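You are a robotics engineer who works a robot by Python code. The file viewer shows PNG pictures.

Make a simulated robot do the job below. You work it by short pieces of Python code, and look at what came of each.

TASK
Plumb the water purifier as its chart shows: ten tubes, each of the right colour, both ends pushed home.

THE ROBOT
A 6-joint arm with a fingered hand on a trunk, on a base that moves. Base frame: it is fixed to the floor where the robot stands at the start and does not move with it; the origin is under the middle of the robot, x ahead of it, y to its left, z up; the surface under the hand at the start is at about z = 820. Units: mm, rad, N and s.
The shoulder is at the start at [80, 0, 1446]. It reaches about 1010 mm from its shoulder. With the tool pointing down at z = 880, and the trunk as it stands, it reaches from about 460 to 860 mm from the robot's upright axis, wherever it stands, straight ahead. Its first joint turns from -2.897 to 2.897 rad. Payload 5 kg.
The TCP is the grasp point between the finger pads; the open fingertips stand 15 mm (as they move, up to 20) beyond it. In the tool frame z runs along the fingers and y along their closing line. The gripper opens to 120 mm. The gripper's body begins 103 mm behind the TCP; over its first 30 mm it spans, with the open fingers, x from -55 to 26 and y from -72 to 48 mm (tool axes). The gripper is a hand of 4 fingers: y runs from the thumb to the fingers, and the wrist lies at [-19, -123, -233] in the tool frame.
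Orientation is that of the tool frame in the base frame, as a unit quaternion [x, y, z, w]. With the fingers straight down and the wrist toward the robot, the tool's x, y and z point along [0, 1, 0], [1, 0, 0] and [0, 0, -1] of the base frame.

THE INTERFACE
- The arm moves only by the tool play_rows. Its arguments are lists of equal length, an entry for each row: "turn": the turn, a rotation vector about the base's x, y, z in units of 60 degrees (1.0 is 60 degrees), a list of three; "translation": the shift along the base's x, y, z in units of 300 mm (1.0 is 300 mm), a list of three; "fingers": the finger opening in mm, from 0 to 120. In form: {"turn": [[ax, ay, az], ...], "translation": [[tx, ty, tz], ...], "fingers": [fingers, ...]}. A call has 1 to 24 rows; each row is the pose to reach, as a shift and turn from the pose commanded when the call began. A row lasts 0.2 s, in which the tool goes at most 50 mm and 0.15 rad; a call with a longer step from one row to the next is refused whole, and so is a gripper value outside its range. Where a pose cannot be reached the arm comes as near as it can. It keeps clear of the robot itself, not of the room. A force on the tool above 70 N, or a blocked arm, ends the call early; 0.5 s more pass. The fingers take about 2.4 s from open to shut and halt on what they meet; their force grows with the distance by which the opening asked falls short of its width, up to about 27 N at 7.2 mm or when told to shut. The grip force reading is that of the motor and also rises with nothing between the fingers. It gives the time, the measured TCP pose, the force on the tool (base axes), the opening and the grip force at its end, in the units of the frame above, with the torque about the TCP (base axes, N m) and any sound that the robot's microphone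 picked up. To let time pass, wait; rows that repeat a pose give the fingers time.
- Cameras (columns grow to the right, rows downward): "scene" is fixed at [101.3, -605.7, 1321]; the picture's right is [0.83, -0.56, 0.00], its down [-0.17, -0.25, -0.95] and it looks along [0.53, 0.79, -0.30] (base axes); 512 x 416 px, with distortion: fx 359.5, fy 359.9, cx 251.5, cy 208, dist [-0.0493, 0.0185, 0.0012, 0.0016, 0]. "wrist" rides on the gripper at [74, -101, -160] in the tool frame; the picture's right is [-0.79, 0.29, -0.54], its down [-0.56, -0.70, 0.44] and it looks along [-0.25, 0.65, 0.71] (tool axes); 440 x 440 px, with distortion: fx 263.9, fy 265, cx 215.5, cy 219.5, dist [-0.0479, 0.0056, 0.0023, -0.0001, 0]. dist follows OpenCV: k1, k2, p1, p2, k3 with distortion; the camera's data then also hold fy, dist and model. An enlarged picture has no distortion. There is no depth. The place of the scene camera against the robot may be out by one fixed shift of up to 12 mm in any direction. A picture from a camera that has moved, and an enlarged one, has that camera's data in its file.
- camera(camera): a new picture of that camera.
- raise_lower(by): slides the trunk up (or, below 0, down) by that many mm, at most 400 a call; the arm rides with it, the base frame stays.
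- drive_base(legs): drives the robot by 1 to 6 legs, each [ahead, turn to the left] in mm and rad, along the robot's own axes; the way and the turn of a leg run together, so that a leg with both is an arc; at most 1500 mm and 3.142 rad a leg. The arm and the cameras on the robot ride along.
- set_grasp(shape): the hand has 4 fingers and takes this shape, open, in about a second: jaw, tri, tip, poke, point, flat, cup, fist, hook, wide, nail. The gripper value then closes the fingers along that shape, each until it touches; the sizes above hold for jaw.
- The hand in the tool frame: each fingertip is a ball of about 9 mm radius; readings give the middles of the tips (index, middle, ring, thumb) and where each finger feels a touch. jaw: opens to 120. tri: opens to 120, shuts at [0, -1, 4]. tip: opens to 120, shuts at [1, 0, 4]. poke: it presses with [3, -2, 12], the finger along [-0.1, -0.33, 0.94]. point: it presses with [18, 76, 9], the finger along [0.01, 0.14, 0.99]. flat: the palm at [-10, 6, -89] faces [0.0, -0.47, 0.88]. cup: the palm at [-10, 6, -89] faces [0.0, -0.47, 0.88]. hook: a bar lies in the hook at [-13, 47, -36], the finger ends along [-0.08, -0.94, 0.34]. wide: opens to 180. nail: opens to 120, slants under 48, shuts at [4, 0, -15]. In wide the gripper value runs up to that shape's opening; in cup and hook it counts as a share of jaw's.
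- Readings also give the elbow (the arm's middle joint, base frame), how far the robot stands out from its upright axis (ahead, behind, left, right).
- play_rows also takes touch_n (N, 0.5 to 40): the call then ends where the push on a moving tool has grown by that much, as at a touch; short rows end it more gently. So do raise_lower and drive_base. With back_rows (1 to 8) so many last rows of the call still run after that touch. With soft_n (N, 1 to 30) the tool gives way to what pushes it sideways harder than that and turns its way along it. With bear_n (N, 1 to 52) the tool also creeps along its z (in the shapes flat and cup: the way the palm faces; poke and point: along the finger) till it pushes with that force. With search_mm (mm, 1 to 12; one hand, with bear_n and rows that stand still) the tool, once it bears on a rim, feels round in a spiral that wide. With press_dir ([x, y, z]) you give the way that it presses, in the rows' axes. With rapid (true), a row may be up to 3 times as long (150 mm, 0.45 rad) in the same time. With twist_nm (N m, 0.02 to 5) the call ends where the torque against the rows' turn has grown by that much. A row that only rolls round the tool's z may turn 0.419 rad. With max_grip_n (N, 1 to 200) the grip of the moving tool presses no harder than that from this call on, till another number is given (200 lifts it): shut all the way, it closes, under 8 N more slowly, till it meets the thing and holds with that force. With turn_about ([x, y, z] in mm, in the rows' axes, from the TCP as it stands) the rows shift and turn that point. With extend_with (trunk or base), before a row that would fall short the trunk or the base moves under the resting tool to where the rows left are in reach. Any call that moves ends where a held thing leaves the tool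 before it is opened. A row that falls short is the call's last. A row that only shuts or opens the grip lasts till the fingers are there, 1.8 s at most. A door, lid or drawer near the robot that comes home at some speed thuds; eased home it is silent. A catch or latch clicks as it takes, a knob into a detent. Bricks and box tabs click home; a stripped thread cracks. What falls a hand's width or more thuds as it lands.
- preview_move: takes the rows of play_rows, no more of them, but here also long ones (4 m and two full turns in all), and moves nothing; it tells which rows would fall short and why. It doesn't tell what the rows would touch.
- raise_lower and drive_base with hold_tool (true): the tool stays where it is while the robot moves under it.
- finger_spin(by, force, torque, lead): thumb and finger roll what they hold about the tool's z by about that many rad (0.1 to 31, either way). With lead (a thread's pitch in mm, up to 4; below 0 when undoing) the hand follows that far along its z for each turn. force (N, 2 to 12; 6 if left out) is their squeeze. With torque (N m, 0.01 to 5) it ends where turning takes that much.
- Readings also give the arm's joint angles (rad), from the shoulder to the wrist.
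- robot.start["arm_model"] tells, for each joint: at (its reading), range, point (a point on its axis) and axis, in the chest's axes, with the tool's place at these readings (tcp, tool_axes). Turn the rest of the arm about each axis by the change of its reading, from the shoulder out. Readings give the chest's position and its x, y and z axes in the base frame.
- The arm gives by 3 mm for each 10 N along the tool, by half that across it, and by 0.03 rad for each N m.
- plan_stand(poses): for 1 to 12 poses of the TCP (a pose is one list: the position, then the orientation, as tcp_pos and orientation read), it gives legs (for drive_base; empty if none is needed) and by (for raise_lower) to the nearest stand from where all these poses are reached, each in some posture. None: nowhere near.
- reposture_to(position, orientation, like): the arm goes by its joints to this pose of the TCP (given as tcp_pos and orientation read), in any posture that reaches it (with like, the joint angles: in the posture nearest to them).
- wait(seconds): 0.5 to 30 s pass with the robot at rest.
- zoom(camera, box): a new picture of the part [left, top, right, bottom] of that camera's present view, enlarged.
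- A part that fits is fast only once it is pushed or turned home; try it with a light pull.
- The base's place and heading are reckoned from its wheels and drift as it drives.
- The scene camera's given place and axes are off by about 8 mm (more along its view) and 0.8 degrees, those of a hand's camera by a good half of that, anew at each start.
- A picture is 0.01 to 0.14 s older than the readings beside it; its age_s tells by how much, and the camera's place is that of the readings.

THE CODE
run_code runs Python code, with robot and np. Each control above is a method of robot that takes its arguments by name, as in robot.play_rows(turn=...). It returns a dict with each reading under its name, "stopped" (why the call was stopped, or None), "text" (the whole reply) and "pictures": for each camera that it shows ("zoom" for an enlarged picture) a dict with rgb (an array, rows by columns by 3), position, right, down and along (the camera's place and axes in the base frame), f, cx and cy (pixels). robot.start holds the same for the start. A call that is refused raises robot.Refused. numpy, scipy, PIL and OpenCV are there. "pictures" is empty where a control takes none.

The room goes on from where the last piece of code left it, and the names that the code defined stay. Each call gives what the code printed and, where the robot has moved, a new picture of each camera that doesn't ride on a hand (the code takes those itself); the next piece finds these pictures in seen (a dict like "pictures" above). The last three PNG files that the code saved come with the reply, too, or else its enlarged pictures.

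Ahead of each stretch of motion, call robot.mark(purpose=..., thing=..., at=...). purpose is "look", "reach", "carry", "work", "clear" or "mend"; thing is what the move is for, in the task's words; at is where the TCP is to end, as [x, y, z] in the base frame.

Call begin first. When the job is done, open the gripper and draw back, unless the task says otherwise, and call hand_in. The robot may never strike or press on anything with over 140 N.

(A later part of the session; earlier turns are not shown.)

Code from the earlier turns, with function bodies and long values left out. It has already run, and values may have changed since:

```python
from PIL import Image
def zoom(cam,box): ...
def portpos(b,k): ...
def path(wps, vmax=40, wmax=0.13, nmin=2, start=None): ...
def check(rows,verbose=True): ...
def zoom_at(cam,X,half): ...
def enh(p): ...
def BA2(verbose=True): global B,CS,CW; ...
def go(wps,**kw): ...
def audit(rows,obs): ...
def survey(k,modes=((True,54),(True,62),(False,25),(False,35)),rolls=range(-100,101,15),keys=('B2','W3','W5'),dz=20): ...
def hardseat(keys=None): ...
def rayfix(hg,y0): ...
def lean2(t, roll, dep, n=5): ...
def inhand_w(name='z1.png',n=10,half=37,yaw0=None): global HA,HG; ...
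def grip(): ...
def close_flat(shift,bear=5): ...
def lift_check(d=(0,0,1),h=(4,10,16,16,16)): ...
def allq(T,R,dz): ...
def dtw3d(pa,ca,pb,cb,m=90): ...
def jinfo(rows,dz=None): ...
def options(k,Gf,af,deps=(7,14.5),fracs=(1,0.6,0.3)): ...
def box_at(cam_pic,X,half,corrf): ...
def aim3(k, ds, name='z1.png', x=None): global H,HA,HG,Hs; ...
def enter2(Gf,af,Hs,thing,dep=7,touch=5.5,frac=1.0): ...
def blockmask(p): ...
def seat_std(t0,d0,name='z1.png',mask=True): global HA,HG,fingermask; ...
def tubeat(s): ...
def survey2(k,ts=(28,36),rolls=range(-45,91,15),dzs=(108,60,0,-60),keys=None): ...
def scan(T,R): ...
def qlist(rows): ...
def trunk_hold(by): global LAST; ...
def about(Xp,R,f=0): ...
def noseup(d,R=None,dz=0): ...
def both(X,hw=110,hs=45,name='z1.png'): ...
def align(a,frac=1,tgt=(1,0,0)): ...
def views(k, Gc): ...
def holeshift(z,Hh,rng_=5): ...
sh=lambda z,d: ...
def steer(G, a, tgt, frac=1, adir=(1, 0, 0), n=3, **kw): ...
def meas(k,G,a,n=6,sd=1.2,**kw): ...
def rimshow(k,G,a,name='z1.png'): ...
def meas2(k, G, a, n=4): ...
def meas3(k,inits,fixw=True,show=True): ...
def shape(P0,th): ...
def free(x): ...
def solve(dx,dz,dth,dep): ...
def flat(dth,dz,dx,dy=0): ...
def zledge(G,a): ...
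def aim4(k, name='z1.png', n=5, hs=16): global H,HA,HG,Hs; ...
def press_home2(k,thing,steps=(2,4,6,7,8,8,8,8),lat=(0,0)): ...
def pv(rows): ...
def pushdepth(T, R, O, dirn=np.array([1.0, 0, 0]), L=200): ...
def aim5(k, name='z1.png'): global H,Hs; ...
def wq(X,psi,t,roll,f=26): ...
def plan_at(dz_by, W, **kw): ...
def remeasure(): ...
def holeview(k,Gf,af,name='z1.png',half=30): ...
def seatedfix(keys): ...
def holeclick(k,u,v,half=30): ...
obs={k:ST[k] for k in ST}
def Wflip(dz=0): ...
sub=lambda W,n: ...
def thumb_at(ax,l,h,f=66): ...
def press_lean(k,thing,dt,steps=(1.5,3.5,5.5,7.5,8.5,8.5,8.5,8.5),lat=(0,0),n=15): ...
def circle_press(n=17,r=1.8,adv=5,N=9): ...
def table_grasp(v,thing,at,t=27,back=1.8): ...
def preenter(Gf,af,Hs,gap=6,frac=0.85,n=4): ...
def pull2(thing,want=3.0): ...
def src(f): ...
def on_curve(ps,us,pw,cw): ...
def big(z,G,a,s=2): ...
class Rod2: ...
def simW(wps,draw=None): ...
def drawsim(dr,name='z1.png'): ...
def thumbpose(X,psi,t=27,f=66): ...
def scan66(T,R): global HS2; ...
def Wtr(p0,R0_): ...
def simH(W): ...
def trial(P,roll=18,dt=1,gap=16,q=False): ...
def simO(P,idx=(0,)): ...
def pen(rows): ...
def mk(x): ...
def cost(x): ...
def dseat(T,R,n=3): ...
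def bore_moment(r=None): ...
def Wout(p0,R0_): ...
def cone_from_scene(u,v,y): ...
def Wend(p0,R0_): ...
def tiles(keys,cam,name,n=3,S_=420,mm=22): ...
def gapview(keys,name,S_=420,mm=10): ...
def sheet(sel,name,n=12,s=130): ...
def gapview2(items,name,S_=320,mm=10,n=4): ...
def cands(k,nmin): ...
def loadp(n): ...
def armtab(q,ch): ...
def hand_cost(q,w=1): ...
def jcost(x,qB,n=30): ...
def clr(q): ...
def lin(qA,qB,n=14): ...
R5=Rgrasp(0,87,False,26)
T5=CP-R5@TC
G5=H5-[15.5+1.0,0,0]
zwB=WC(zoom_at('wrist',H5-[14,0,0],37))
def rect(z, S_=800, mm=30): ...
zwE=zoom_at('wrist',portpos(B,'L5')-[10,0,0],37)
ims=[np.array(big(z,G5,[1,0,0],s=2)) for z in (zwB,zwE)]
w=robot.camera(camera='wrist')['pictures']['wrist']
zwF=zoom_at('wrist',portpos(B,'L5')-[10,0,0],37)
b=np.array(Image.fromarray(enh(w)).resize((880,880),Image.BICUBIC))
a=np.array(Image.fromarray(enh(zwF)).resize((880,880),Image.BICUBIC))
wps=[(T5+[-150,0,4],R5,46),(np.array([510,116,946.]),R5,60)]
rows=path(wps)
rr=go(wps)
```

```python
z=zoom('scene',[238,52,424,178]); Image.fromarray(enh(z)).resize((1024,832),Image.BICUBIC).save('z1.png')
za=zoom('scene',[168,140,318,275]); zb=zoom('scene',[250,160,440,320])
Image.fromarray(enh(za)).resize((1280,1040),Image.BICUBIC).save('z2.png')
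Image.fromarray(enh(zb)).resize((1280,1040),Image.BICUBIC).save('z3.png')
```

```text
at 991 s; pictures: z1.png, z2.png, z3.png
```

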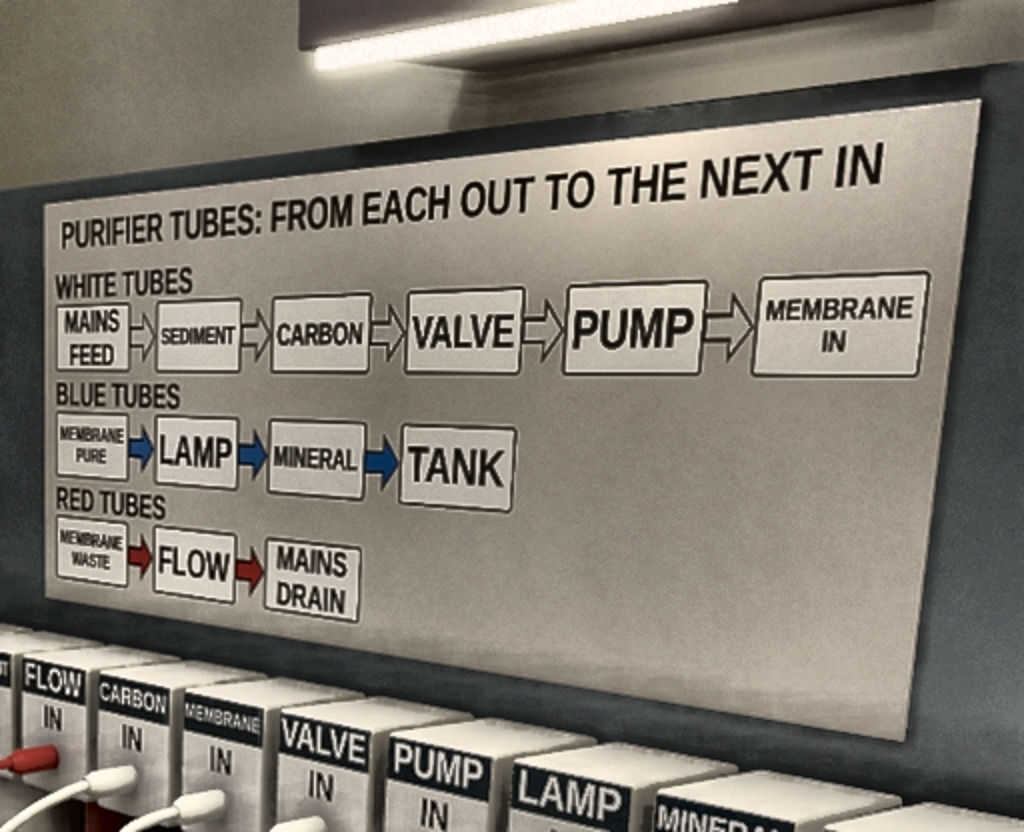

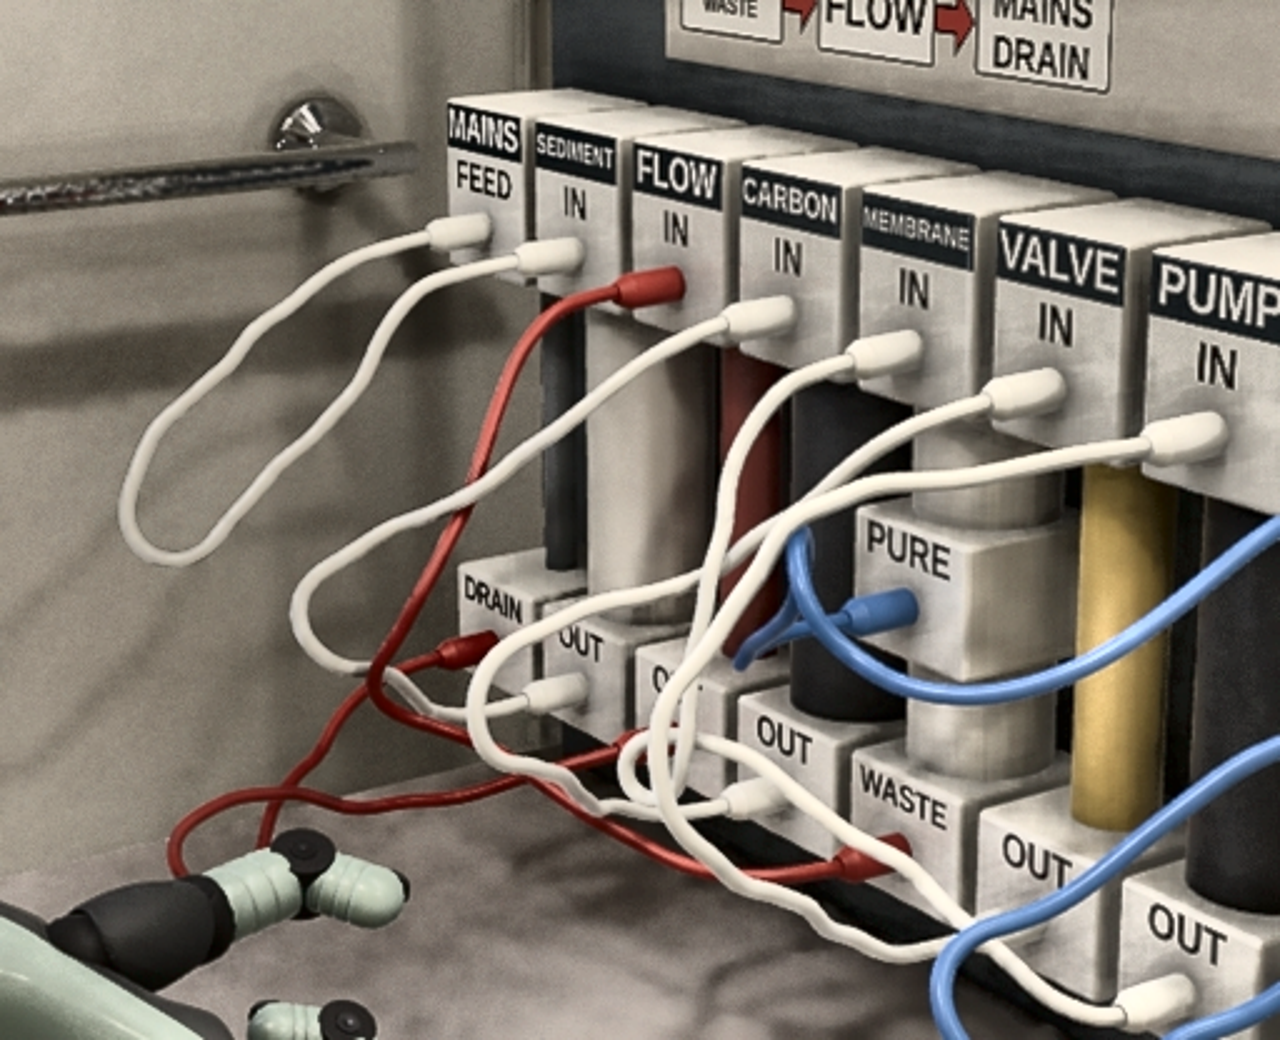

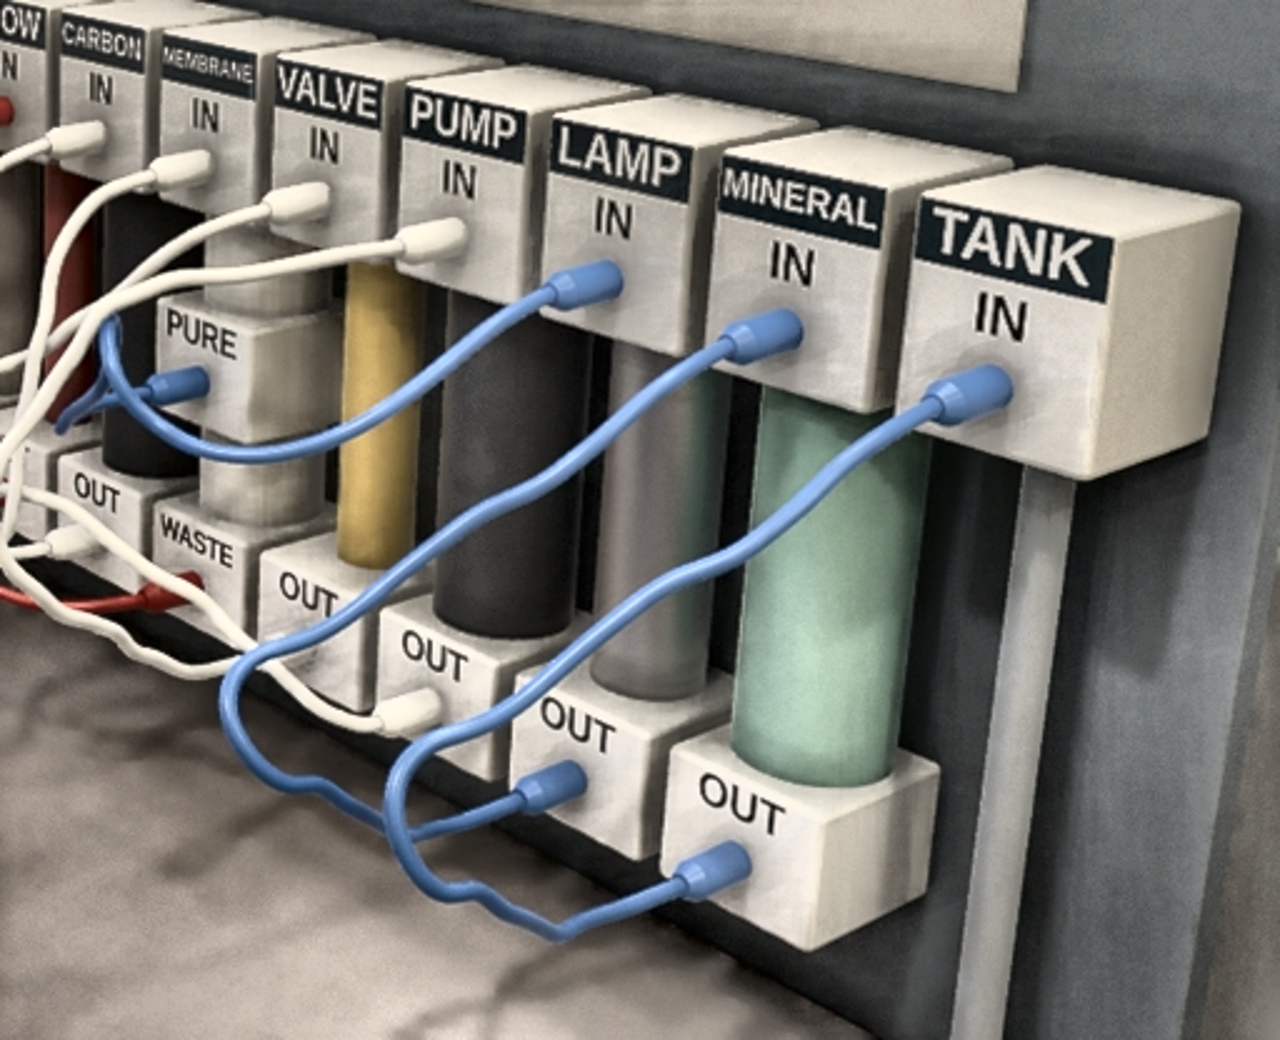

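```python
keysU=['U%d'%i for i in range(10)]+['M4']; keysL=['L%d'%i for i in range(9)]
tiles(keysU,'scene','z1.png',n=4,S_=380)
tiles(keysL,'scene','z2.png',n=3,S_=400)
tiles(keysU+keysL,'wrist','z3.png',n=5,S_=320)
```

```text
at 991 s; pictures: z1.png, z2.png, z3.png
```

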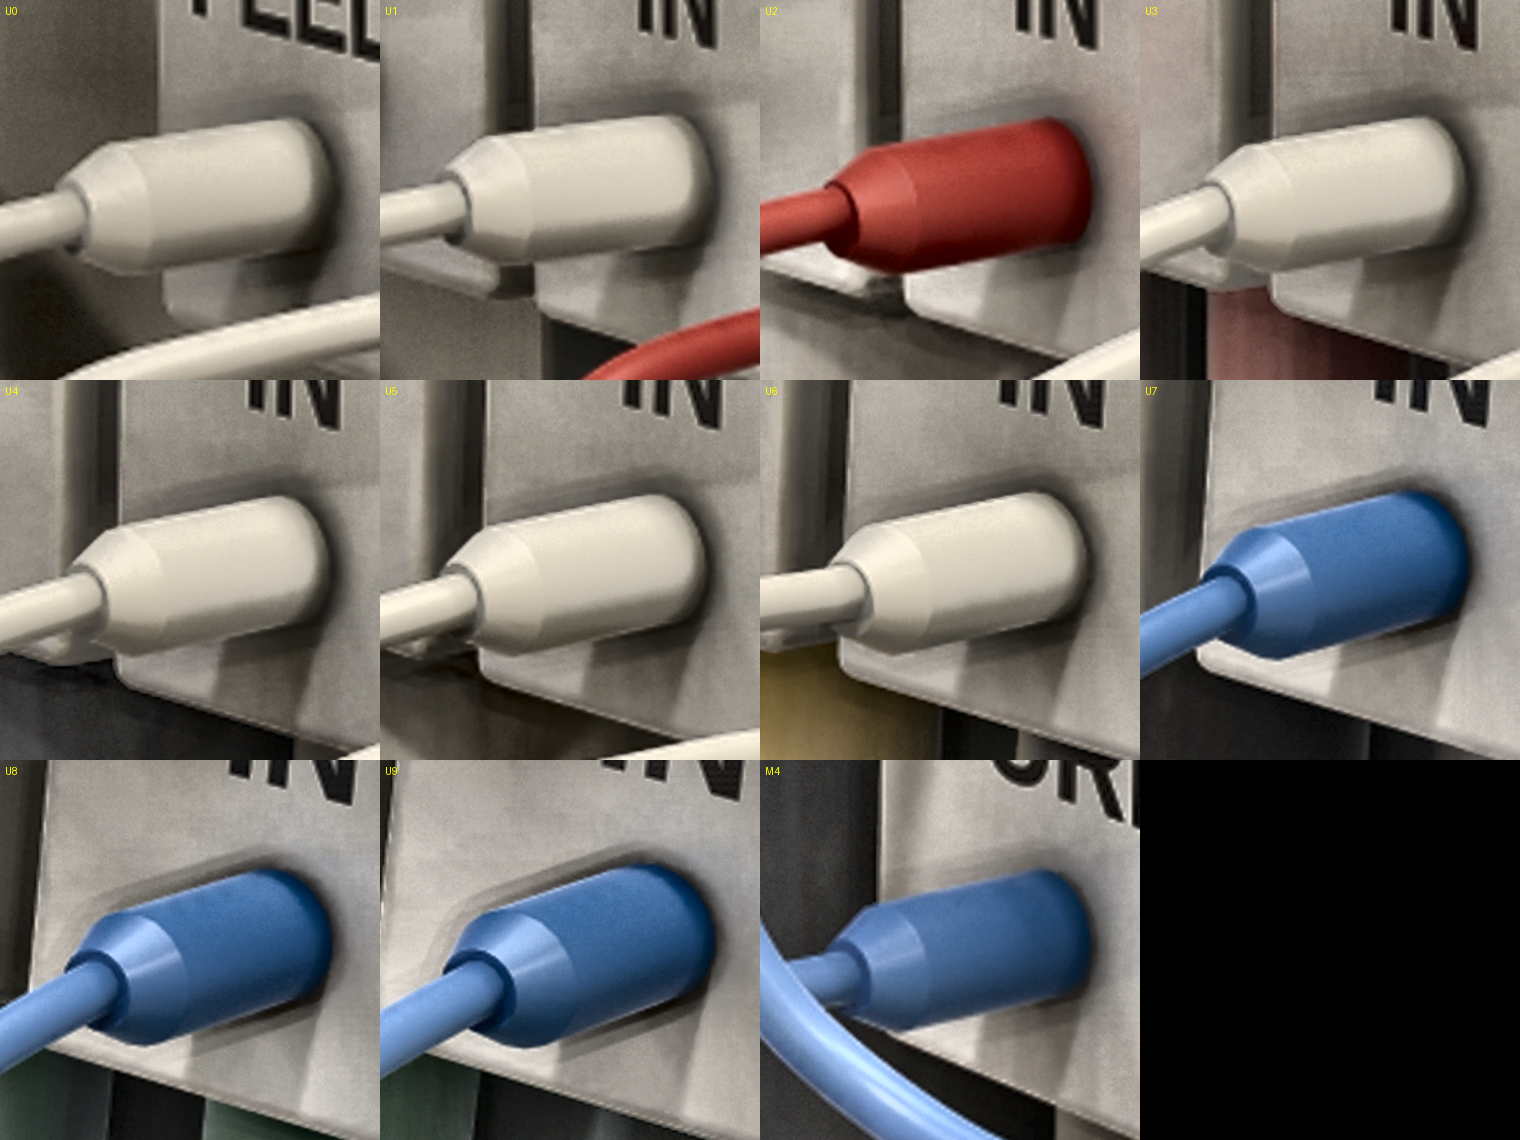

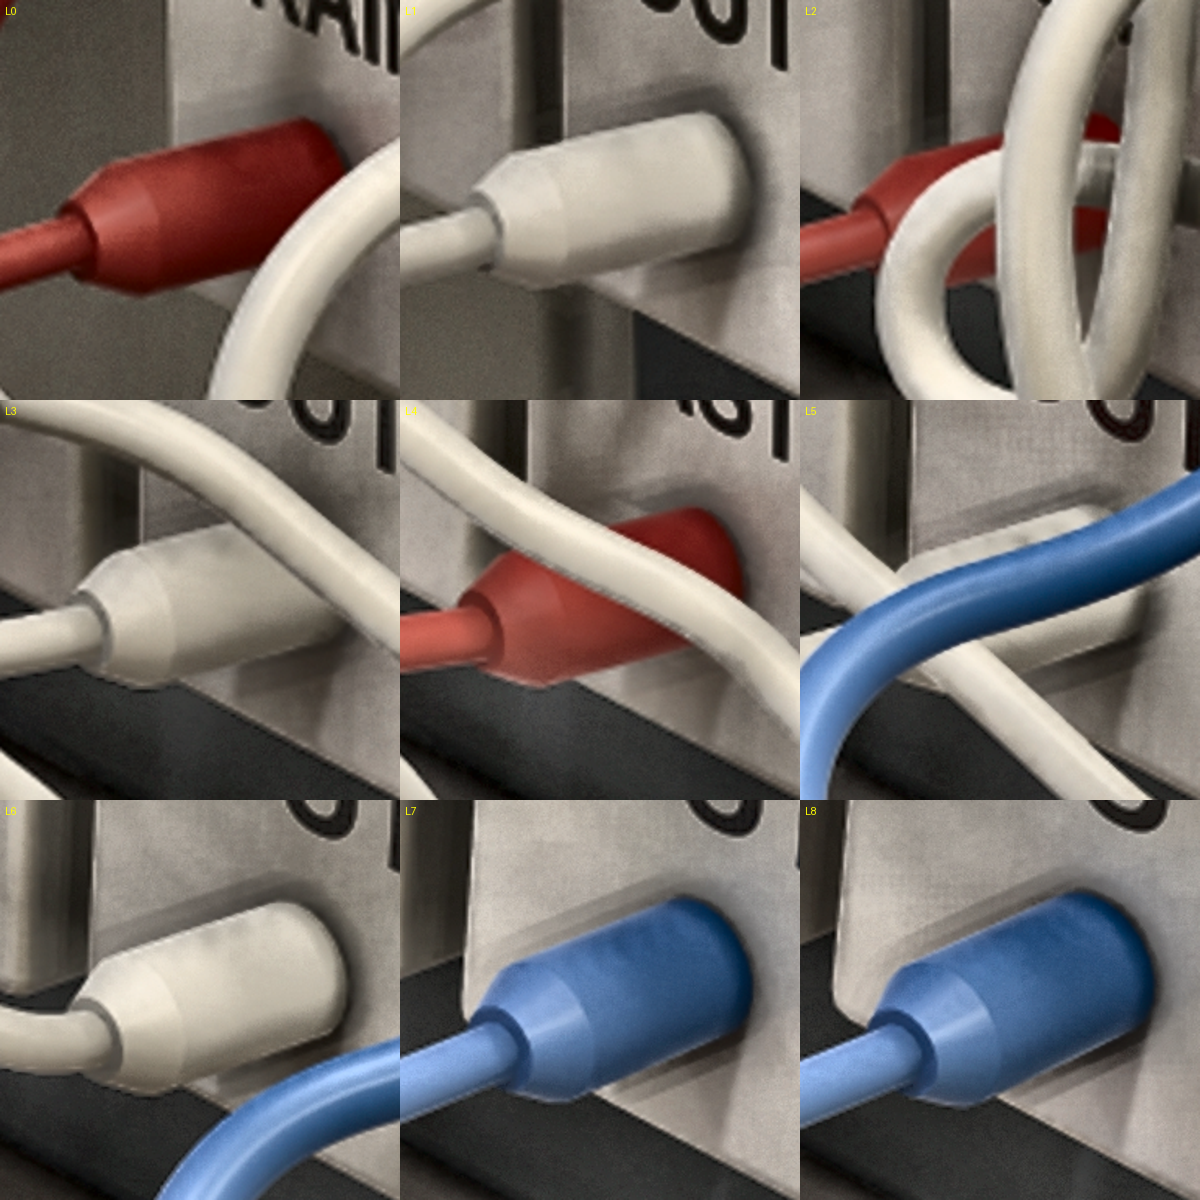

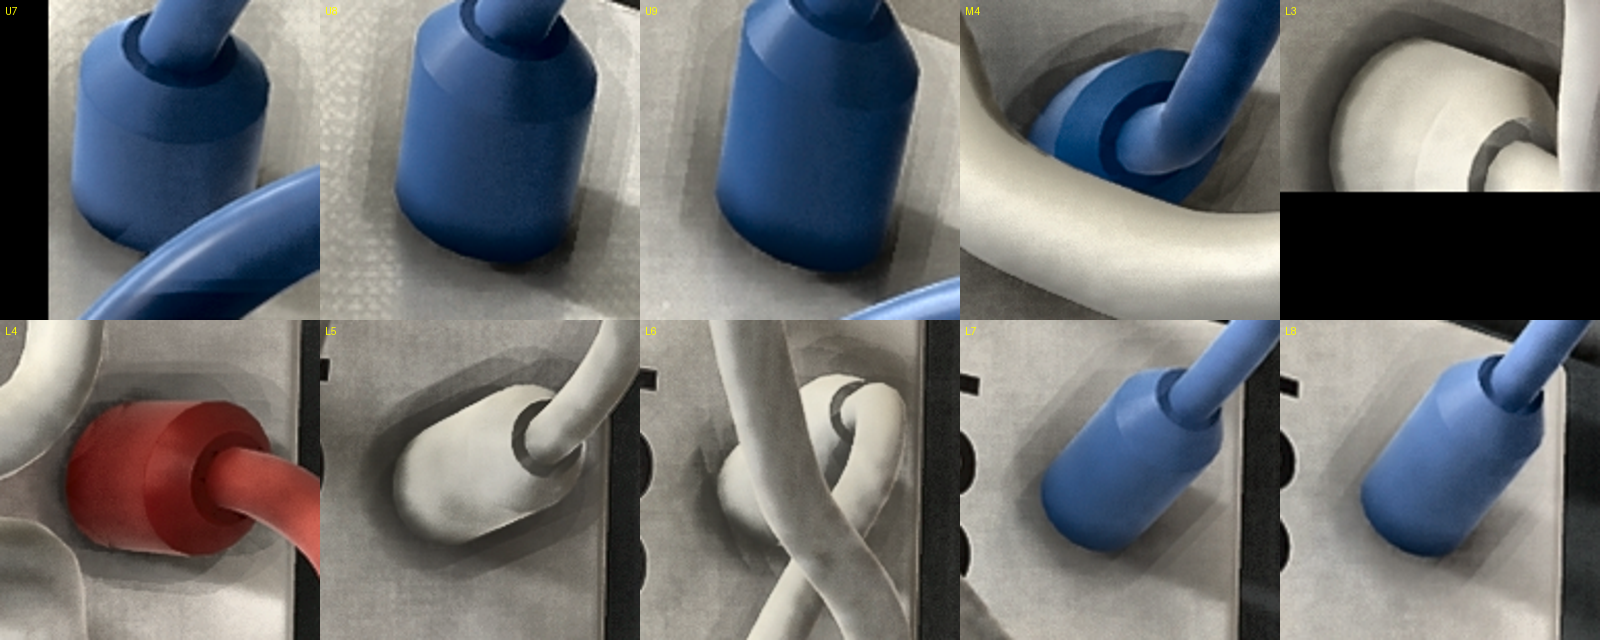

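Request:
hand_in()

```text
Handed in.
```

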